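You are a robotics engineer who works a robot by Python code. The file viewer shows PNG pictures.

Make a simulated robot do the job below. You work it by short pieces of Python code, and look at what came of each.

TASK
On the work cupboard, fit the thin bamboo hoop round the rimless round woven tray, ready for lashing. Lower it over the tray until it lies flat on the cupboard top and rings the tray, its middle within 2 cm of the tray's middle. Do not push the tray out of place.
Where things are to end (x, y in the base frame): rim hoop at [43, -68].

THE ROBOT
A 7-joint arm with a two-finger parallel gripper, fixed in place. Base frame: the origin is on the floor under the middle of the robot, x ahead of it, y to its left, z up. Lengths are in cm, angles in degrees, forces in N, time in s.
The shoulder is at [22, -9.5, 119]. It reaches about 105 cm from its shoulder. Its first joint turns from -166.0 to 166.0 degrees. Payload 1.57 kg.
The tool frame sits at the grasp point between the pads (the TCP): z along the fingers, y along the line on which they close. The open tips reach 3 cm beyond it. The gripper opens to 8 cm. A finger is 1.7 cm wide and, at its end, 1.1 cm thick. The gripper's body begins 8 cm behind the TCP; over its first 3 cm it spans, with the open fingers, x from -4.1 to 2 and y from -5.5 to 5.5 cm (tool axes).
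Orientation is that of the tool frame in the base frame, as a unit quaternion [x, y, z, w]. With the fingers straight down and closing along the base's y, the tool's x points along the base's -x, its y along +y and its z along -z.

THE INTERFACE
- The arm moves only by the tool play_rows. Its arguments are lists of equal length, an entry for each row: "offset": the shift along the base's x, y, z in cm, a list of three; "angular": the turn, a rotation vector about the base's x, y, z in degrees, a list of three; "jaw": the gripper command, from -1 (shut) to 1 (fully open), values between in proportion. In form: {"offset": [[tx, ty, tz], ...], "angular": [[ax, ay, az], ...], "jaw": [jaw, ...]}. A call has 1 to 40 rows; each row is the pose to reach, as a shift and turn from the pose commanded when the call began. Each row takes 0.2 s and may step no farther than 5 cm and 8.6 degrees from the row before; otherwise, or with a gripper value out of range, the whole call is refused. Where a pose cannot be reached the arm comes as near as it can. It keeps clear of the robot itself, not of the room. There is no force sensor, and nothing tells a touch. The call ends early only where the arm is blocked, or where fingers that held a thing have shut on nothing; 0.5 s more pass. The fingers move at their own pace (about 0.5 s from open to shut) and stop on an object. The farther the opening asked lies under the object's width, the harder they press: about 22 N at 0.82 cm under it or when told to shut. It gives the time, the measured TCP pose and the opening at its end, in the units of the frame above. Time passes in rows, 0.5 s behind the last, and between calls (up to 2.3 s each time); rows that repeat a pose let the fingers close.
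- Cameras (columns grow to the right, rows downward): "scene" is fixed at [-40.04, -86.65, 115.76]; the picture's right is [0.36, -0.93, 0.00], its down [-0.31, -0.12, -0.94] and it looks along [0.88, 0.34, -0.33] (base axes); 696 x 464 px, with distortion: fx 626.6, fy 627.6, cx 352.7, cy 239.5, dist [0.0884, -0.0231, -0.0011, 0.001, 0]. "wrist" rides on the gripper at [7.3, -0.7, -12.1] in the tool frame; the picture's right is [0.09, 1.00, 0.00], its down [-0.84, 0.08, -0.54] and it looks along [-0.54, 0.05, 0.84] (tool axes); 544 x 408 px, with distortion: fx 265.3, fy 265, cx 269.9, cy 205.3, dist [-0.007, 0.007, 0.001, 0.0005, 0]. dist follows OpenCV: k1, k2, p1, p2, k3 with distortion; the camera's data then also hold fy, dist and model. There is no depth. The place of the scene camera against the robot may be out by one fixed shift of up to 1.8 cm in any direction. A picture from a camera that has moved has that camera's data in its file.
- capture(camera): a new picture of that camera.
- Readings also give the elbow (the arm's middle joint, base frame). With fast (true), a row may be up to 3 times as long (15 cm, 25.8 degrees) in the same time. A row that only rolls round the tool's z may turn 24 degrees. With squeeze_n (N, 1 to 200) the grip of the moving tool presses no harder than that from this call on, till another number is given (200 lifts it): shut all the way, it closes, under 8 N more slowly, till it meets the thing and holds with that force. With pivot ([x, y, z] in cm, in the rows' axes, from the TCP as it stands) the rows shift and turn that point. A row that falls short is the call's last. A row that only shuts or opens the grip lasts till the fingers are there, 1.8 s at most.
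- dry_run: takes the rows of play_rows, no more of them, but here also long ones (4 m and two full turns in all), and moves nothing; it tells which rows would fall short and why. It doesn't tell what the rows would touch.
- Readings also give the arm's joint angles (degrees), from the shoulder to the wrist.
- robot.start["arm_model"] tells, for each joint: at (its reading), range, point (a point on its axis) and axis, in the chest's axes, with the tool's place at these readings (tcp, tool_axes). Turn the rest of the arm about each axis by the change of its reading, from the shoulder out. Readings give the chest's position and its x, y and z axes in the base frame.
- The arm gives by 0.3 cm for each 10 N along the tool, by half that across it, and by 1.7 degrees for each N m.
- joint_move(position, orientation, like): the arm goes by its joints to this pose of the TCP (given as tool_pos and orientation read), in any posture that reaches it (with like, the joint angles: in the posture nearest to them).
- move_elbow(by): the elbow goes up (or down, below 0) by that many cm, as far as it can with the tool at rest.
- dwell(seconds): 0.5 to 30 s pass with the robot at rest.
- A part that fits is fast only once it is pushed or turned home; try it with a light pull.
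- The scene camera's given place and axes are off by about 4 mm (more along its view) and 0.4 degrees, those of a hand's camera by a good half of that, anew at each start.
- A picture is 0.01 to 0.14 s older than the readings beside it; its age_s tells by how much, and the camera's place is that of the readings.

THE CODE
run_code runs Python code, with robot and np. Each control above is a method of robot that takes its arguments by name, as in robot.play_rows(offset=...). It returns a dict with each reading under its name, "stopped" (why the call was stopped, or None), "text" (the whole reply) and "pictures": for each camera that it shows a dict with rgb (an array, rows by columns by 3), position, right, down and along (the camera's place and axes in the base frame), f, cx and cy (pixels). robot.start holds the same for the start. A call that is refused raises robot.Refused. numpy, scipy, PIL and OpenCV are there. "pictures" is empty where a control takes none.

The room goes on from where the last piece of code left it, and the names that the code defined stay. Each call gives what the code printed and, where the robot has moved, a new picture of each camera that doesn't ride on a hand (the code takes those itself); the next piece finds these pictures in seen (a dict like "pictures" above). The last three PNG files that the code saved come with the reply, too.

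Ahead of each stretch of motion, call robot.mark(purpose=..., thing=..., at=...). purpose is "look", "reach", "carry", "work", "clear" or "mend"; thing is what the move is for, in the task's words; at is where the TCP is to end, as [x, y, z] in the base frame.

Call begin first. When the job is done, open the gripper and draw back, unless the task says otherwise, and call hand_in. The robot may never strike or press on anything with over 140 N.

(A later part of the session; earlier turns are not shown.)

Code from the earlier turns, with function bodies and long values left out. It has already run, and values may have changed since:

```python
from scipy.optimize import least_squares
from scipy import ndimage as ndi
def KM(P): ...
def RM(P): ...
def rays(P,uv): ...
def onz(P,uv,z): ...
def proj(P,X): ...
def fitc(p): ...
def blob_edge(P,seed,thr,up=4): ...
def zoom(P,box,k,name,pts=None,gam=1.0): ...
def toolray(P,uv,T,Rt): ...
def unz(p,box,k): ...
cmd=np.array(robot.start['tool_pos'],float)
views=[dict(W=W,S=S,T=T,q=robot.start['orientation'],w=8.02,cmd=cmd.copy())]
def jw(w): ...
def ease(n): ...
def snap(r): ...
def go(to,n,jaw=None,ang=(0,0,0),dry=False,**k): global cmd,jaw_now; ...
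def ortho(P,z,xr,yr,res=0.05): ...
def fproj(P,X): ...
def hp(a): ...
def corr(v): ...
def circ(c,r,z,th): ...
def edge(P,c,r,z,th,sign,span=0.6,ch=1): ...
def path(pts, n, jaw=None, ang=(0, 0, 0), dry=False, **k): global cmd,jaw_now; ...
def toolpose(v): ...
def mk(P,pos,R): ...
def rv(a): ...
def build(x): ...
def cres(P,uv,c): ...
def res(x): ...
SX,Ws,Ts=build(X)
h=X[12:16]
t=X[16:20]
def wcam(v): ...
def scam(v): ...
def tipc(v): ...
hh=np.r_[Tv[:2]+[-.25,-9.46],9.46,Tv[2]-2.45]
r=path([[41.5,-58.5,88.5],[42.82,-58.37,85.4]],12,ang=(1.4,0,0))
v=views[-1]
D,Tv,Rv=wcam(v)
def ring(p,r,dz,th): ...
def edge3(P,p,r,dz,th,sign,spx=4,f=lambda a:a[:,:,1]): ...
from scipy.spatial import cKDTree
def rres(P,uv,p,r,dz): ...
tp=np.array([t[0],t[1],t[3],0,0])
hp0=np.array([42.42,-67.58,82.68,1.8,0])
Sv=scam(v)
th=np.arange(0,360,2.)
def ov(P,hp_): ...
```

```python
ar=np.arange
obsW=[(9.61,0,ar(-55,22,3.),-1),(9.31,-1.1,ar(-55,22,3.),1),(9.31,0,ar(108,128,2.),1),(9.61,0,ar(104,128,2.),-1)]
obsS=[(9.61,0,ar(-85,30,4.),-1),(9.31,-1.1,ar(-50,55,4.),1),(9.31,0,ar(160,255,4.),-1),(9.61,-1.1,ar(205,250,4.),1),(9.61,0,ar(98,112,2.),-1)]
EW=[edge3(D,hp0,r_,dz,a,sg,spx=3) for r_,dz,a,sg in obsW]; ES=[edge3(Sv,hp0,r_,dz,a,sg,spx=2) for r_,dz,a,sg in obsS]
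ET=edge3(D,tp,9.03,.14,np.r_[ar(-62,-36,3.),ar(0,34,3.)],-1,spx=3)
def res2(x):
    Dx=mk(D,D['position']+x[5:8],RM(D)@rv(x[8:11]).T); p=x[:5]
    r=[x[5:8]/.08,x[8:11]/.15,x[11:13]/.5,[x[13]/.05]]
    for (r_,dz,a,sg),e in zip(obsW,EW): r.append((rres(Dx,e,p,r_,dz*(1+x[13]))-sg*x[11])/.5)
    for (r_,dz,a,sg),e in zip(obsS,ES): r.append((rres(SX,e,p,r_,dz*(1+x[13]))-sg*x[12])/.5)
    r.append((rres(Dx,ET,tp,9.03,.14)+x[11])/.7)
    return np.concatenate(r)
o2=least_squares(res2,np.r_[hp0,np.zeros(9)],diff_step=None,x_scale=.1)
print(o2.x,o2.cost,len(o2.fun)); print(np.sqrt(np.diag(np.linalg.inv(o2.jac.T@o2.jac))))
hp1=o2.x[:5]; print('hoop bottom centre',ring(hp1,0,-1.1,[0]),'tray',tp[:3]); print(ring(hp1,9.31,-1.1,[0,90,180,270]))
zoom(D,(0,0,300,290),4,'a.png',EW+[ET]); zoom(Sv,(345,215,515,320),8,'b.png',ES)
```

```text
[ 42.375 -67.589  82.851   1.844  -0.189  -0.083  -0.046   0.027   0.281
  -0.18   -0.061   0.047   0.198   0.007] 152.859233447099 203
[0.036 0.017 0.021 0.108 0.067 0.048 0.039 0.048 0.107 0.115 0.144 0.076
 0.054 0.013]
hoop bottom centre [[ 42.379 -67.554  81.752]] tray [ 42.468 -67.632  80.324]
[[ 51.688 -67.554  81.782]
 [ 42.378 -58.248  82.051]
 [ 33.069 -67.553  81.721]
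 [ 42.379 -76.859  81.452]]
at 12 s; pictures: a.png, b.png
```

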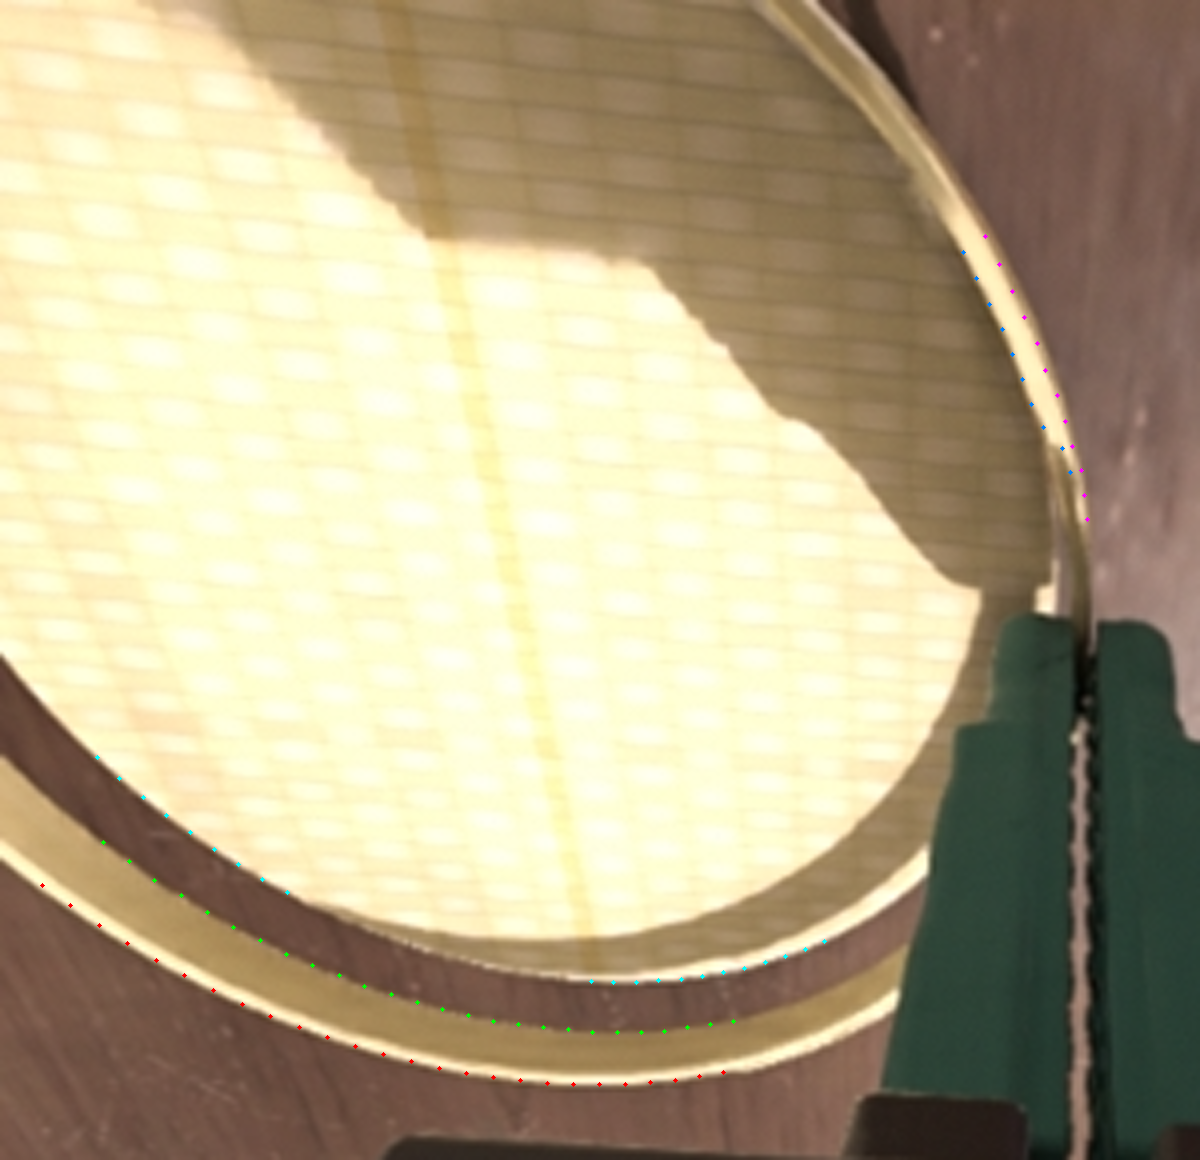

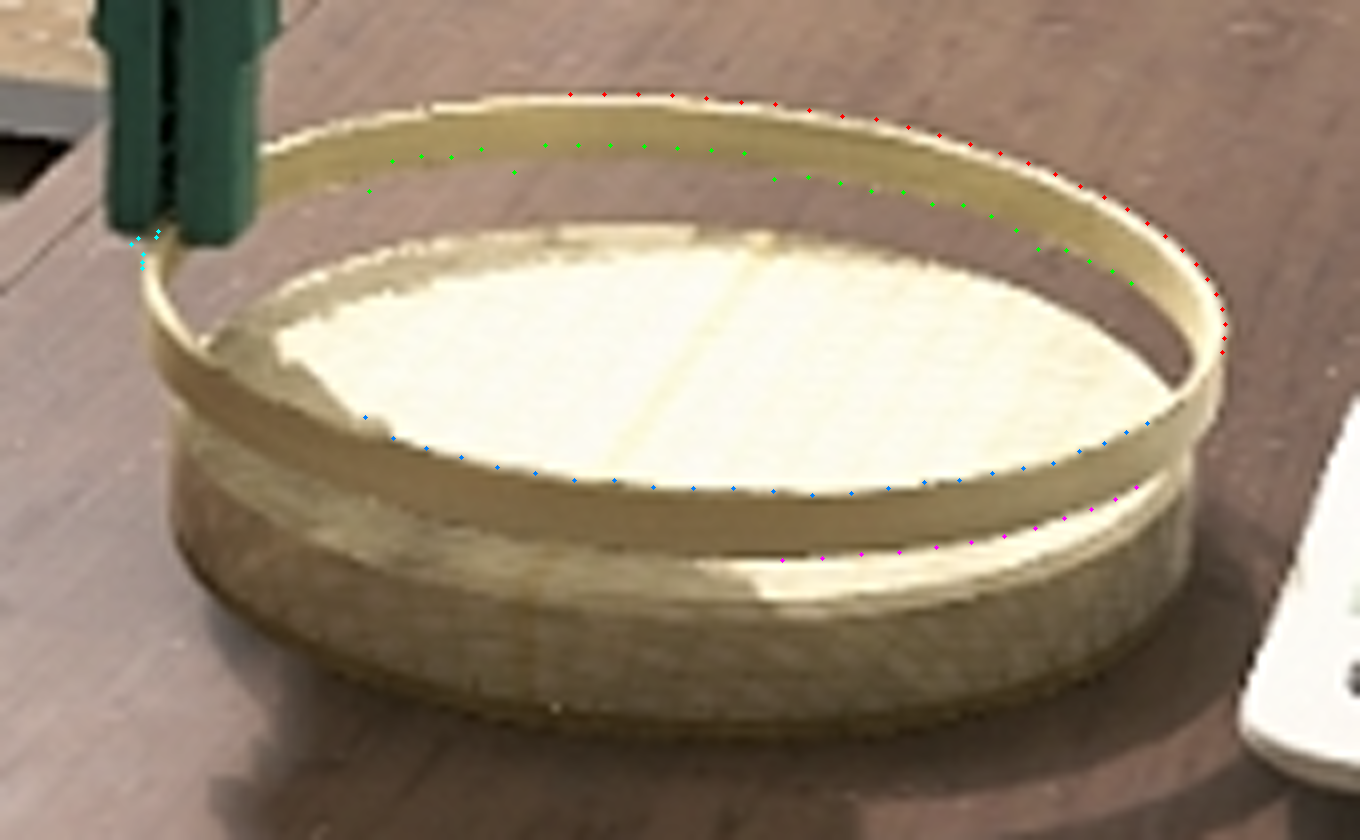

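```python
robot.mark(purpose='carry',thing='thin bamboo hoop',at=[42.76,-58.26,83.65])
r=path([cmd+[.12,-.11,-.6],cmd+[.09,-.08,-1.8]],6)
snap(r); v=views[-1]; D,Tv,Rv=wcam(v); print(Tv); Sv=scam(v)
hp2=hp1+[.09,-.08,-1.8,0,0]
zoom(Sv,(345,215,515,320),8,'a.png',[fproj(SX,ring(hp2,9.61,0,th)),fproj(SX,ring(tp,9.2,-2.05,th))],gam=.9)
```

```text
time_s: 13.1
tool_pos: [42.66, -58.2, 83.73]
orientation: [0.0, 1.0, 0.011, 0.001]
gripper_width: 0.2
joint angles: [66.9, 53.3, -0.4, 108.4, -3.1, 22.3, -75.1]
elbow: [36.81, -43.63, 141.65]
joints allow a turn about the tool's z of: [320.0, -140.0]
chest position: [22.12, -0.29, 118.83]
chest axes: [[1.0, 0.0, -0.0008], [0.0, 1.0, 0.0018], [0.0008, -0.0018, 1.0]] None
[ 42.692 -58.264  83.715]
at 13 s; pictures: scene, w.png, a.png
```

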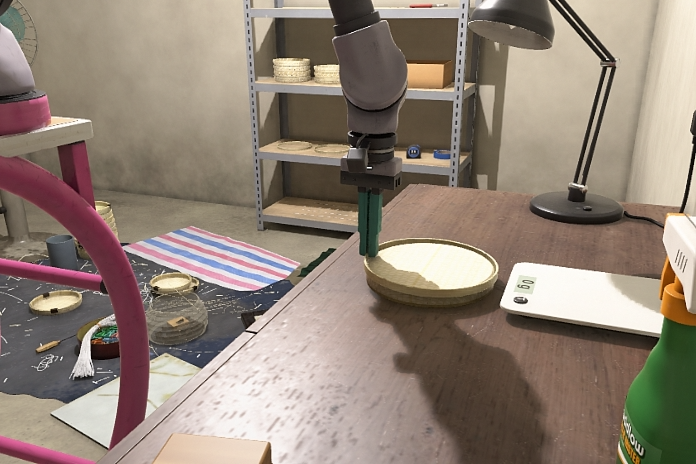

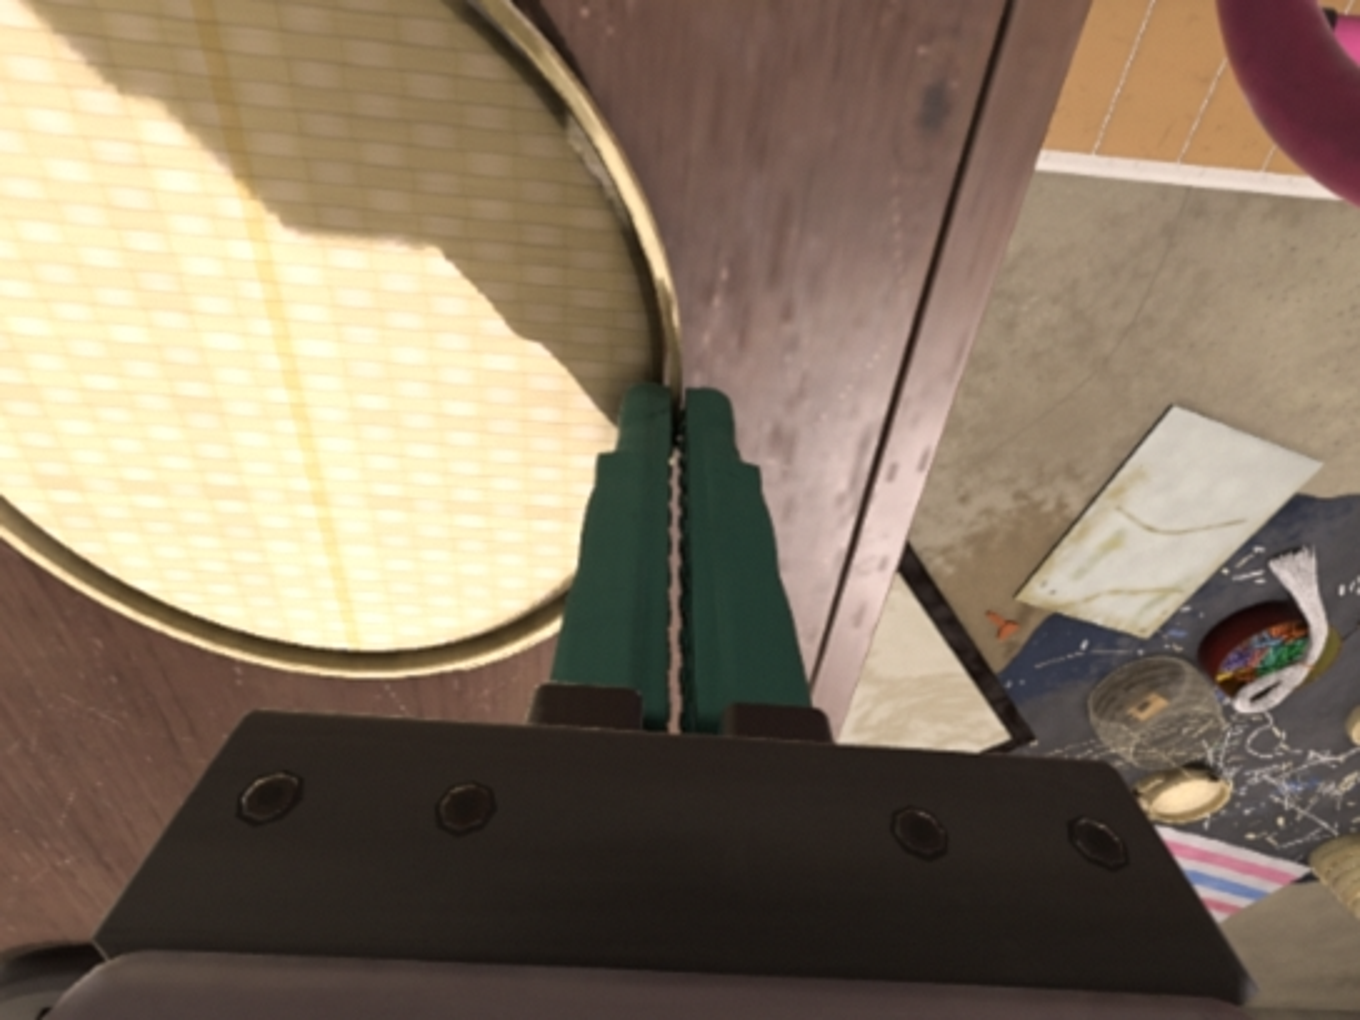

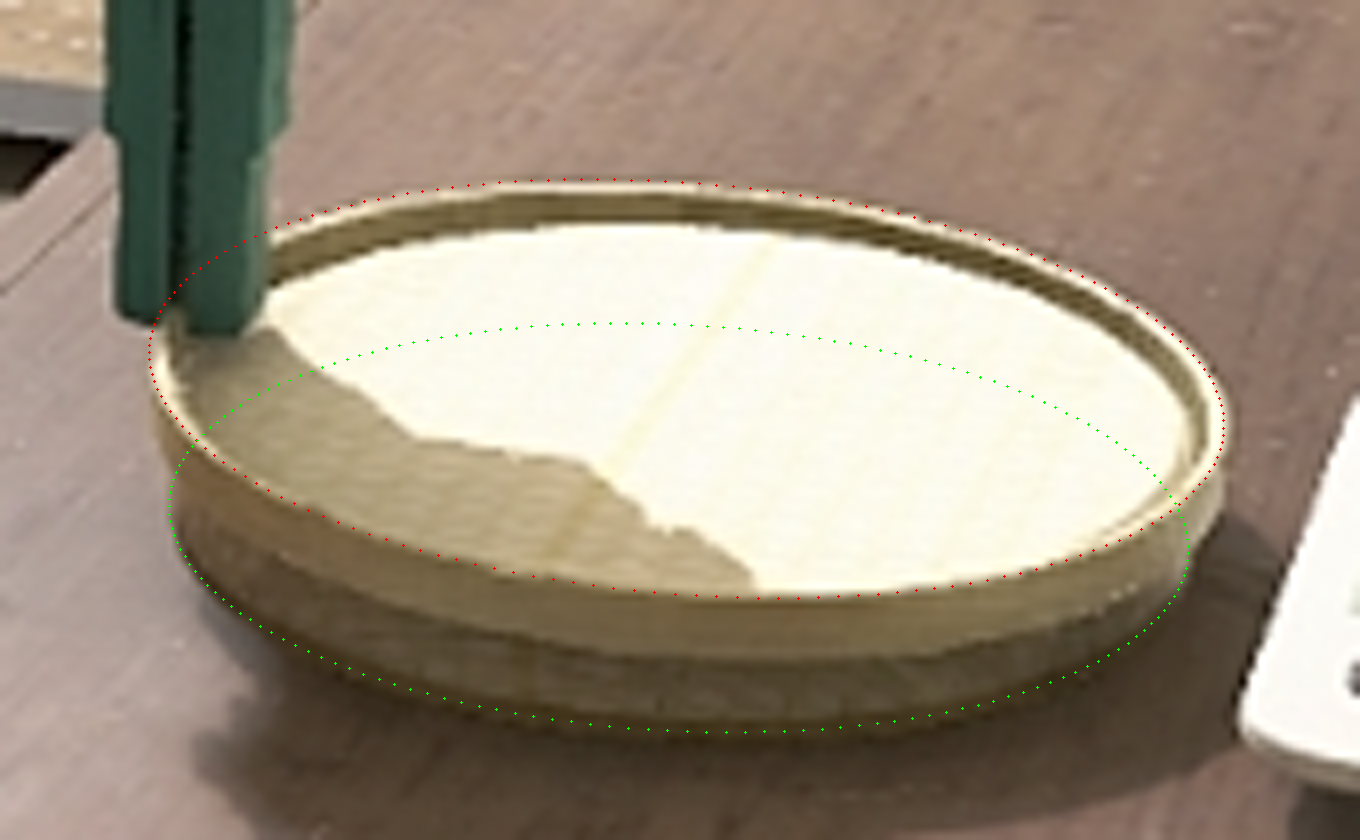

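```python
tc=tipc(v); print(tc)
fc=Tv+np.array([[x_,-y_,3] for x_ in(.88,-.75) for y_ in (.2,1.25)])@Rv.T
zoom(Sv,(350,230,400,280),18,'a.png',[fproj(SX,tc),fproj(SX,fc)],gam=.8)
zoom(D,(210,100,310,200),10,'b.png',[fproj(D,tc),fproj(D,fc)])
# tray top height from weave texture in the last two wrist views
D0=wcam(views[-2])[0]
for nm,P in(('prev',D0),('now',D)):
    e=edge3(P,tp,9.03,.14,np.r_[ar(-60,-36,3.),ar(0,30,3.)],-1,spx=3); print(nm,rres(P,e,tp,9.03,.14).round(1))
```

```text
[[ 41.811 -58.396  80.711]
 [ 41.811 -58.005  80.72 ]]
prev [-0.3 -0.4 -0.2 -0.2 -0.2 -0.2 -0.  -0.1 -0.1 -0.2 -0.2 -0.  -0.2 -0.1
 -0.  -0.1 -0.   0.1]
now [0.3 0.2 0.2 0.3 0.2 0.2 0.2 0.5 0.2 0.2 0.1 0.3 0.2 0.2 0.2 0.2 0.6 0.5]
at 13 s; pictures: a.png, b.png
```

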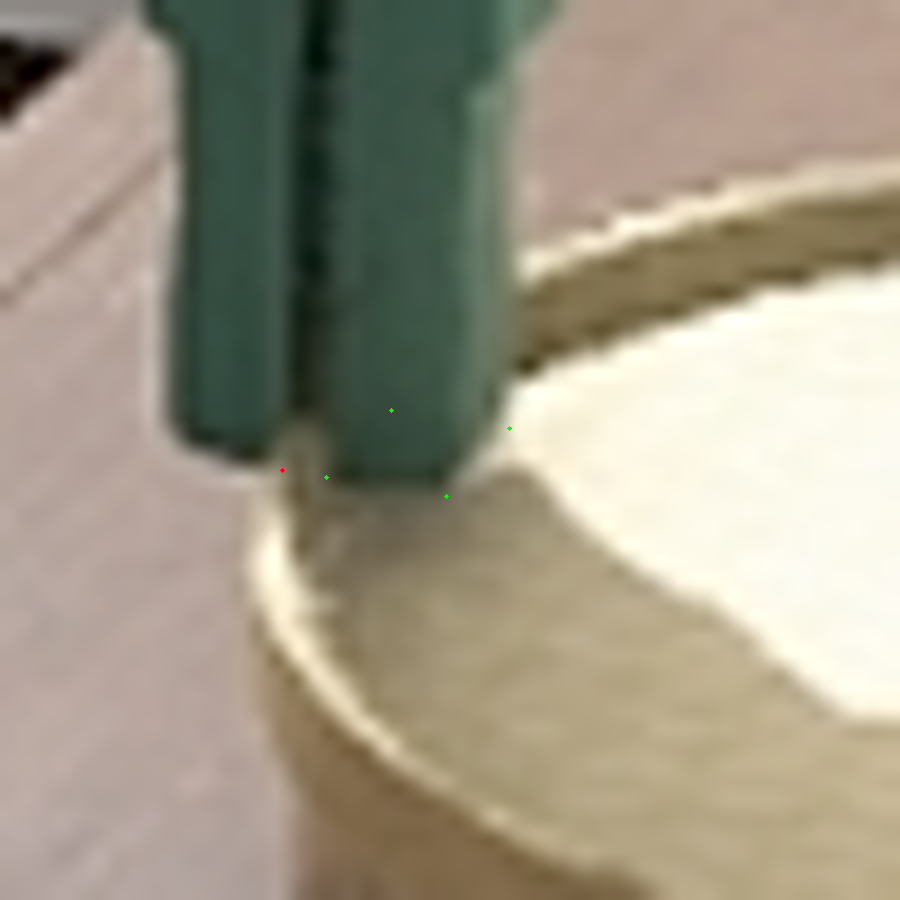

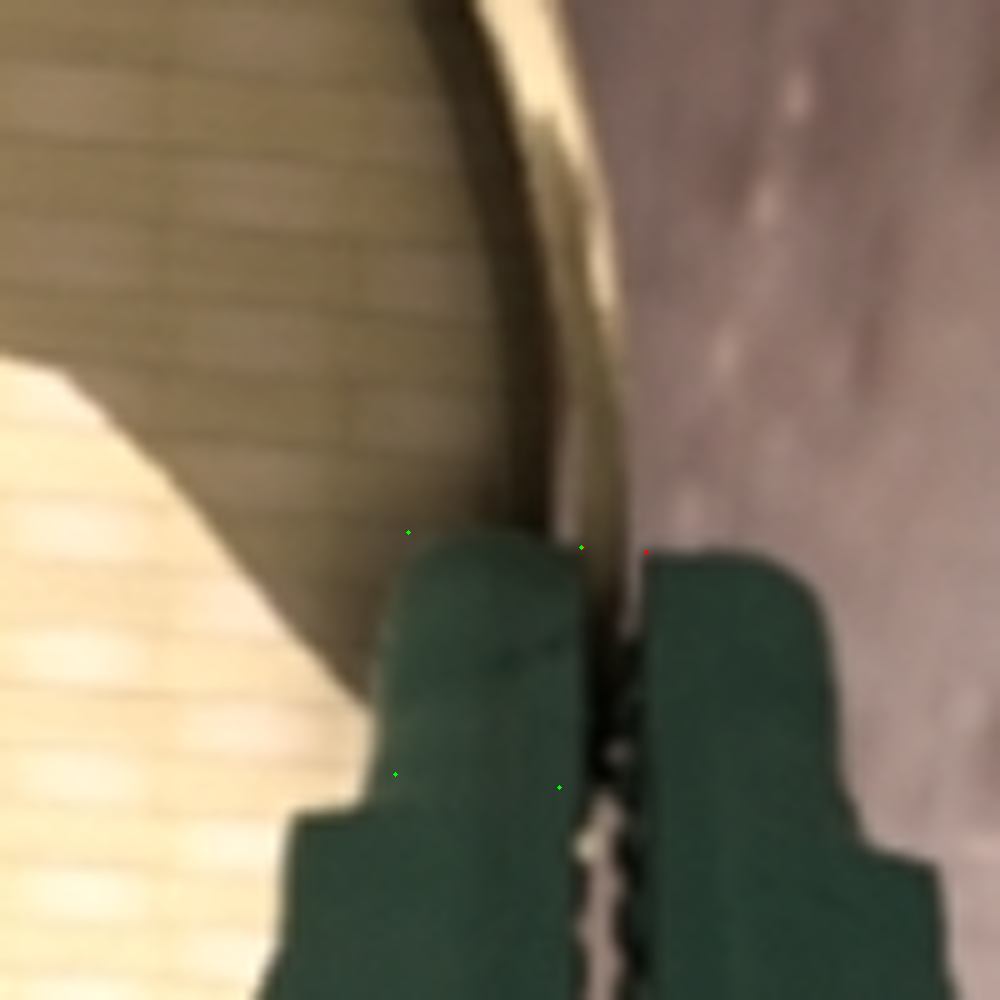

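```python
robot.mark(purpose='clear',thing='thin bamboo hoop',at=[42.7,-58.25,83.7])
r=robot.play_rows(offset=[[0,0,0]],angular=[[0,0,0]],jaw=[jw(1.8)]); jaw_now=jw(1.8)
snap(r); v=views[-1]; D,Tv,Rv=wcam(v); print(Tv); Sv=scam(v)
hf=np.array([tp[0],tp[1],h[3],0,0])
zoom(Sv,(345,215,515,320),8,'a.png',[fproj(SX,ring(hf,9.61,0,th)),fproj(SX,ring(hf,9.61,-1.1,th)),fproj(SX,ring(tp,9.126,0,th))],gam=.8)
```

```text
time_s: 13.9
tool_pos: [42.63, -58.27, 83.52]
orientation: [0.001, 1.0, 0.012, 0.0]
gripper_width: 1.81
joint angles: [66.9, 53.4, -0.4, 108.4, -3.2, 22.4, -75.2]
elbow: [36.81, -43.63, 141.65]
joints allow a turn about the tool's z of: [320.0, -140.0]
chest position: [22.11, -0.3, 118.83]
chest axes: [[1.0, 0.0, -0.0008], [0.0, 1.0, 0.0018], [0.0008, -0.0018, 1.0]] None
[ 42.62  -58.277  83.615]
at 14 s; pictures: scene, w.png, a.png
```

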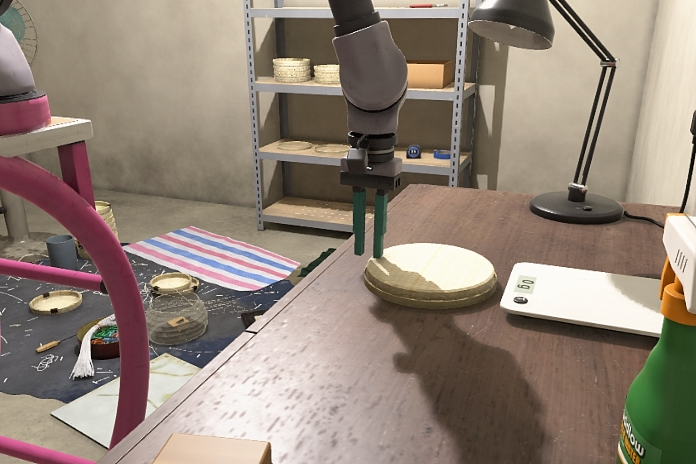

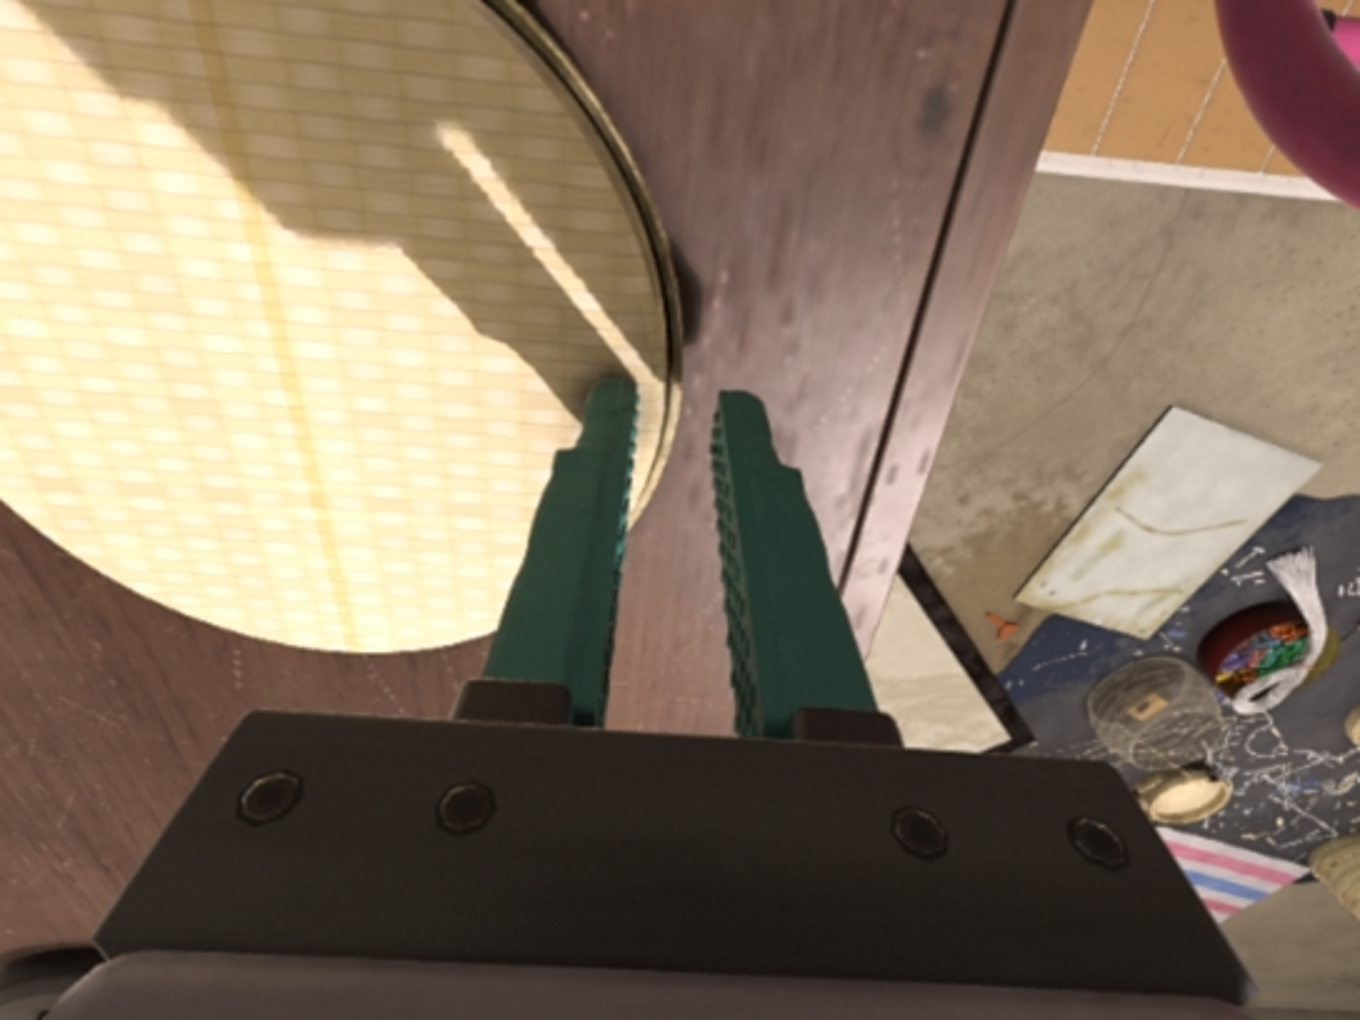

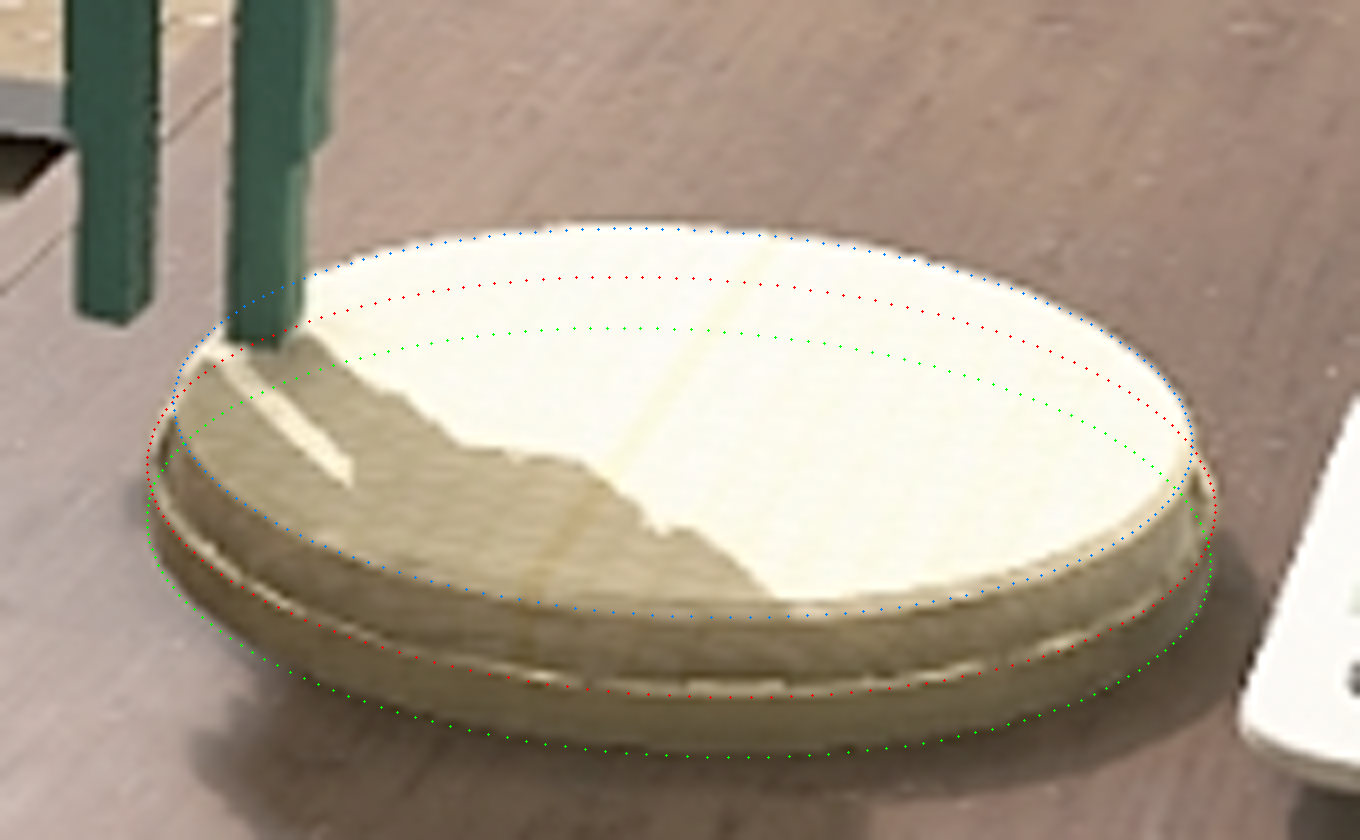

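```python
robot.mark(purpose='clear',thing='thin bamboo hoop',at=[44,-52,98])
r=path([cmd+[0,0,8],[44,-52,98]],8,jaw=1.0,ang=(-1.4,0,0))
snap(r); v=views[-1]; D,Tv,Rv=wcam(v); Sv=scam(v)
zoom(Sv,(345,225,515,320),8,'a.png',[fproj(SX,ring(hf,9.61,0,ar(70,320,4.))),fproj(SX,ring(hf,9.61,-1.1,ar(100,285,4.))),fproj(SX,ring(tp,9.126,0,ar(0,360,4.)))],gam=.8)
zoom(D,(0,0,240,200),5,'b.png',[fproj(D,ring(hf,9.61,0,ar(0,180,4.))),fproj(D,ring(hf,9.61,-1.1,ar(0,180,4.))),fproj(D,ring(tp,9.126,0,ar(0,360,4.)))])
```

```text
time_s: 15.9
tool_pos: [44.05, -51.86, 97.98]
orientation: [0.001, 1.0, 0.001, -0.001]
gripper_width: 7.98
joint angles: [61.1, 32.7, -1.8, 121.0, -5.7, 30.5, -72.1]
elbow: [34.92, -33.21, 153.66]
joints allow a turn about the tool's z of: [360.0, -140.0]
chest position: [22.11, -0.27, 118.83]
chest axes: [[1.0, 0.0, -0.0008], [0.0, 1.0, 0.0015], [0.0008, -0.0015, 1.0]] None
at 16 s; pictures: scene, w.png, a.png, b.png
```

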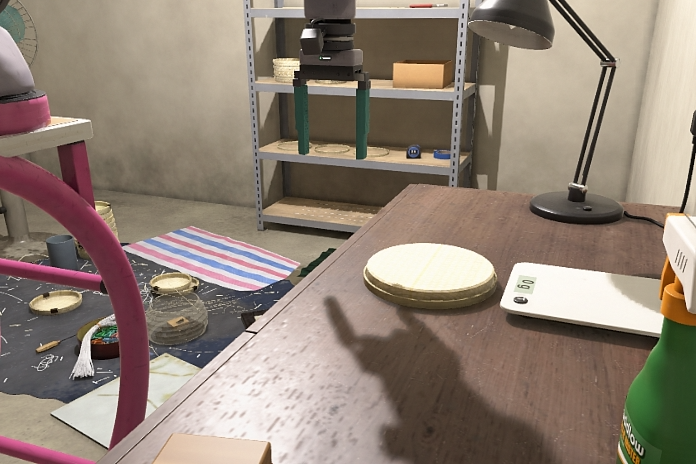

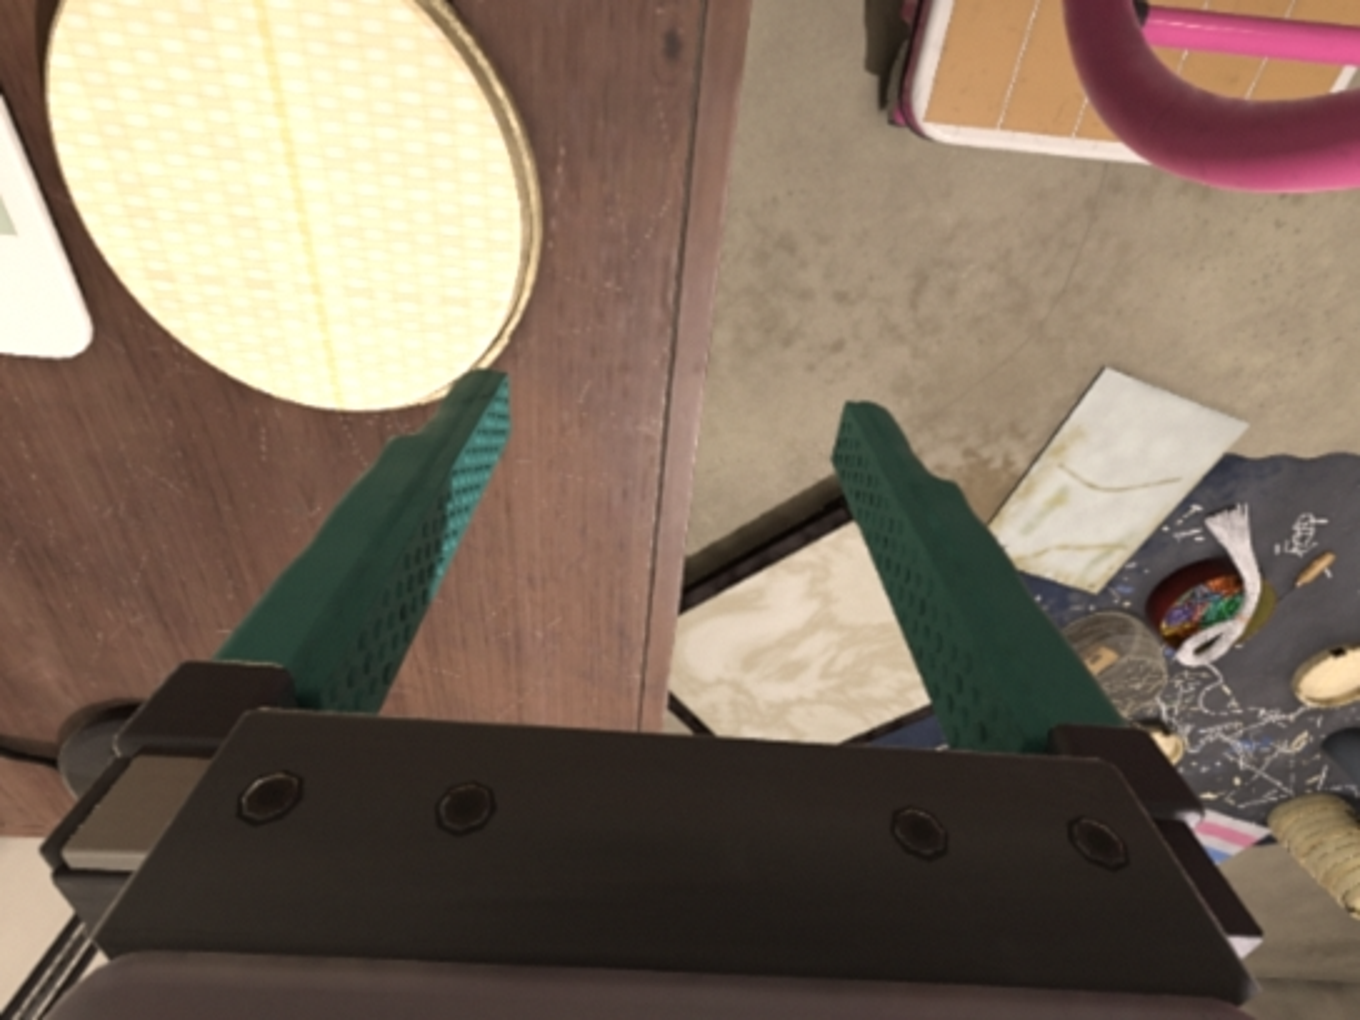

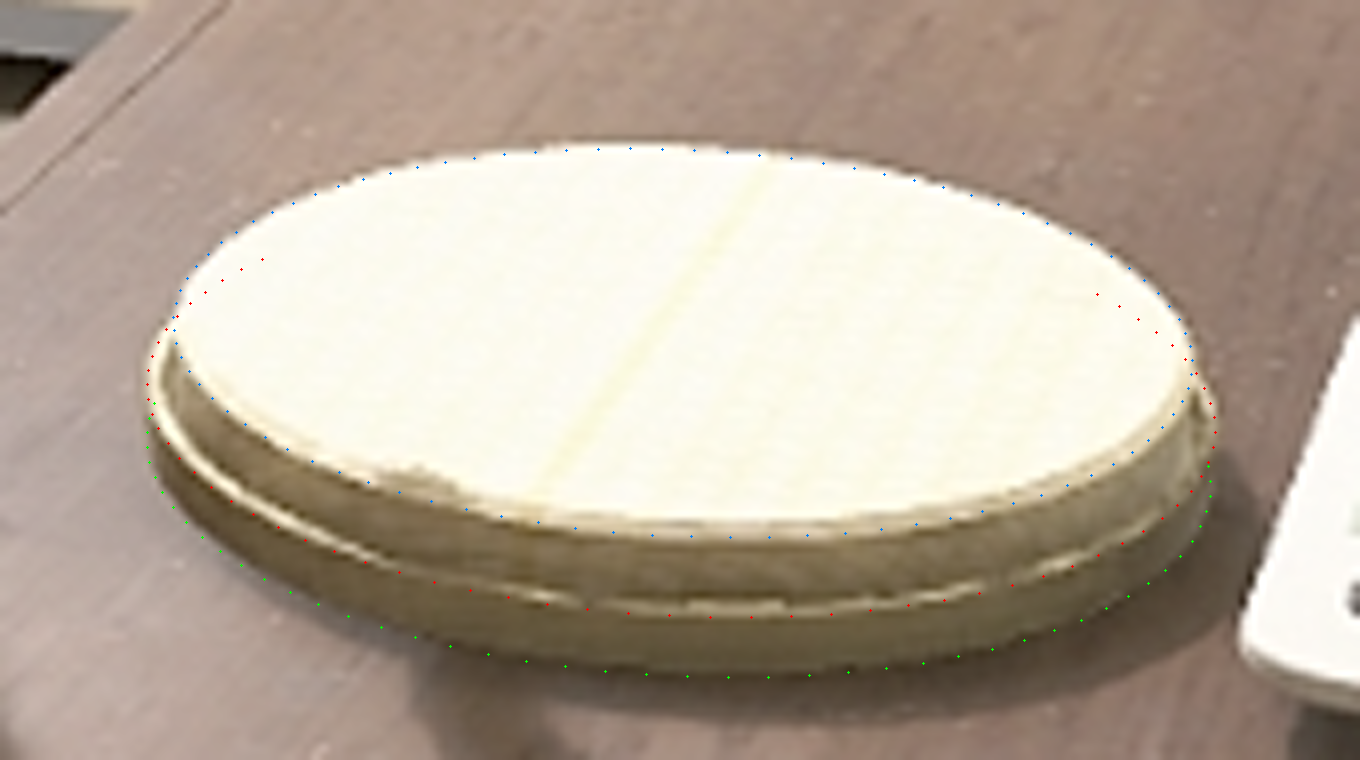

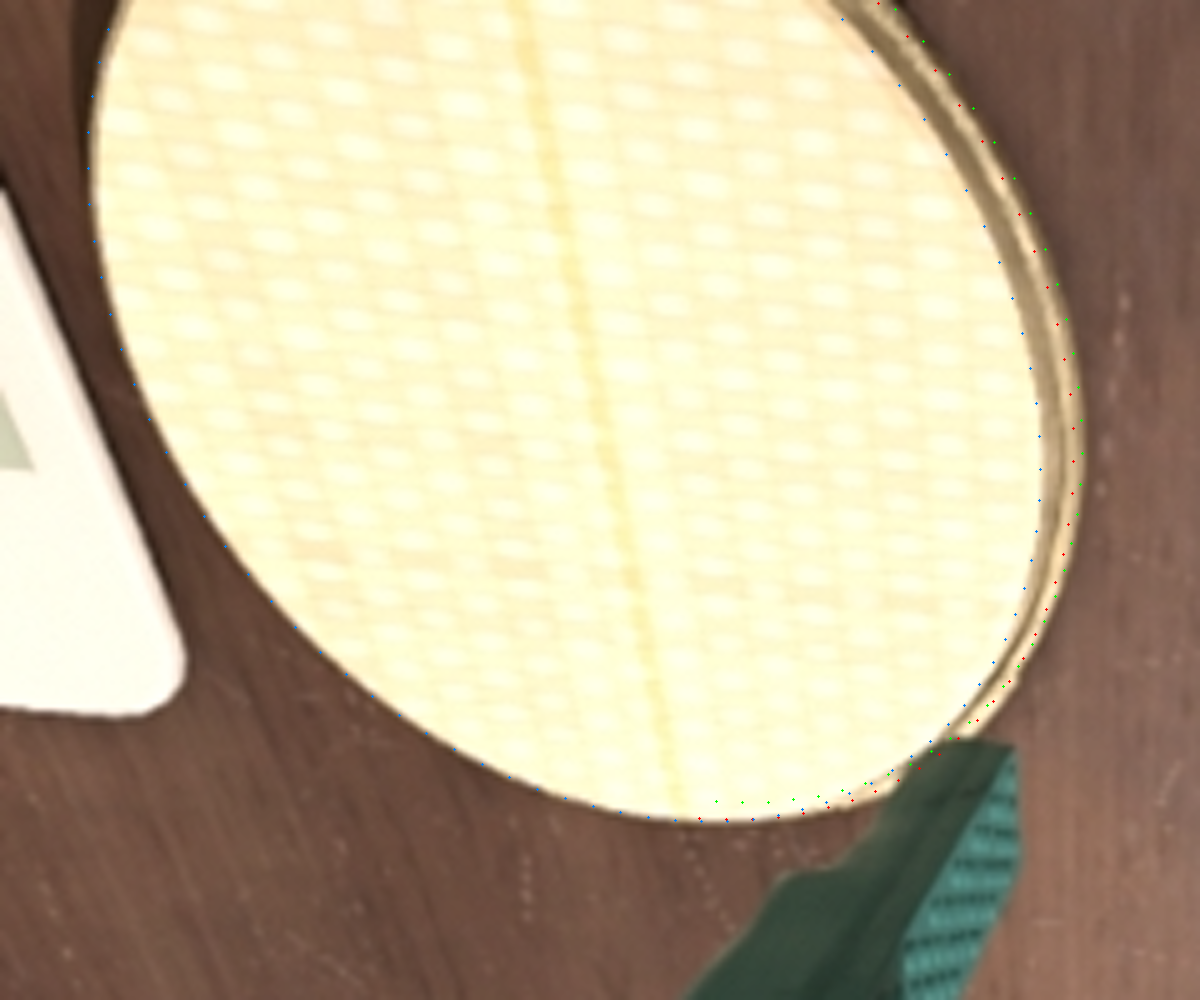

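Request:
hand_in()

```text
Handed in.
```

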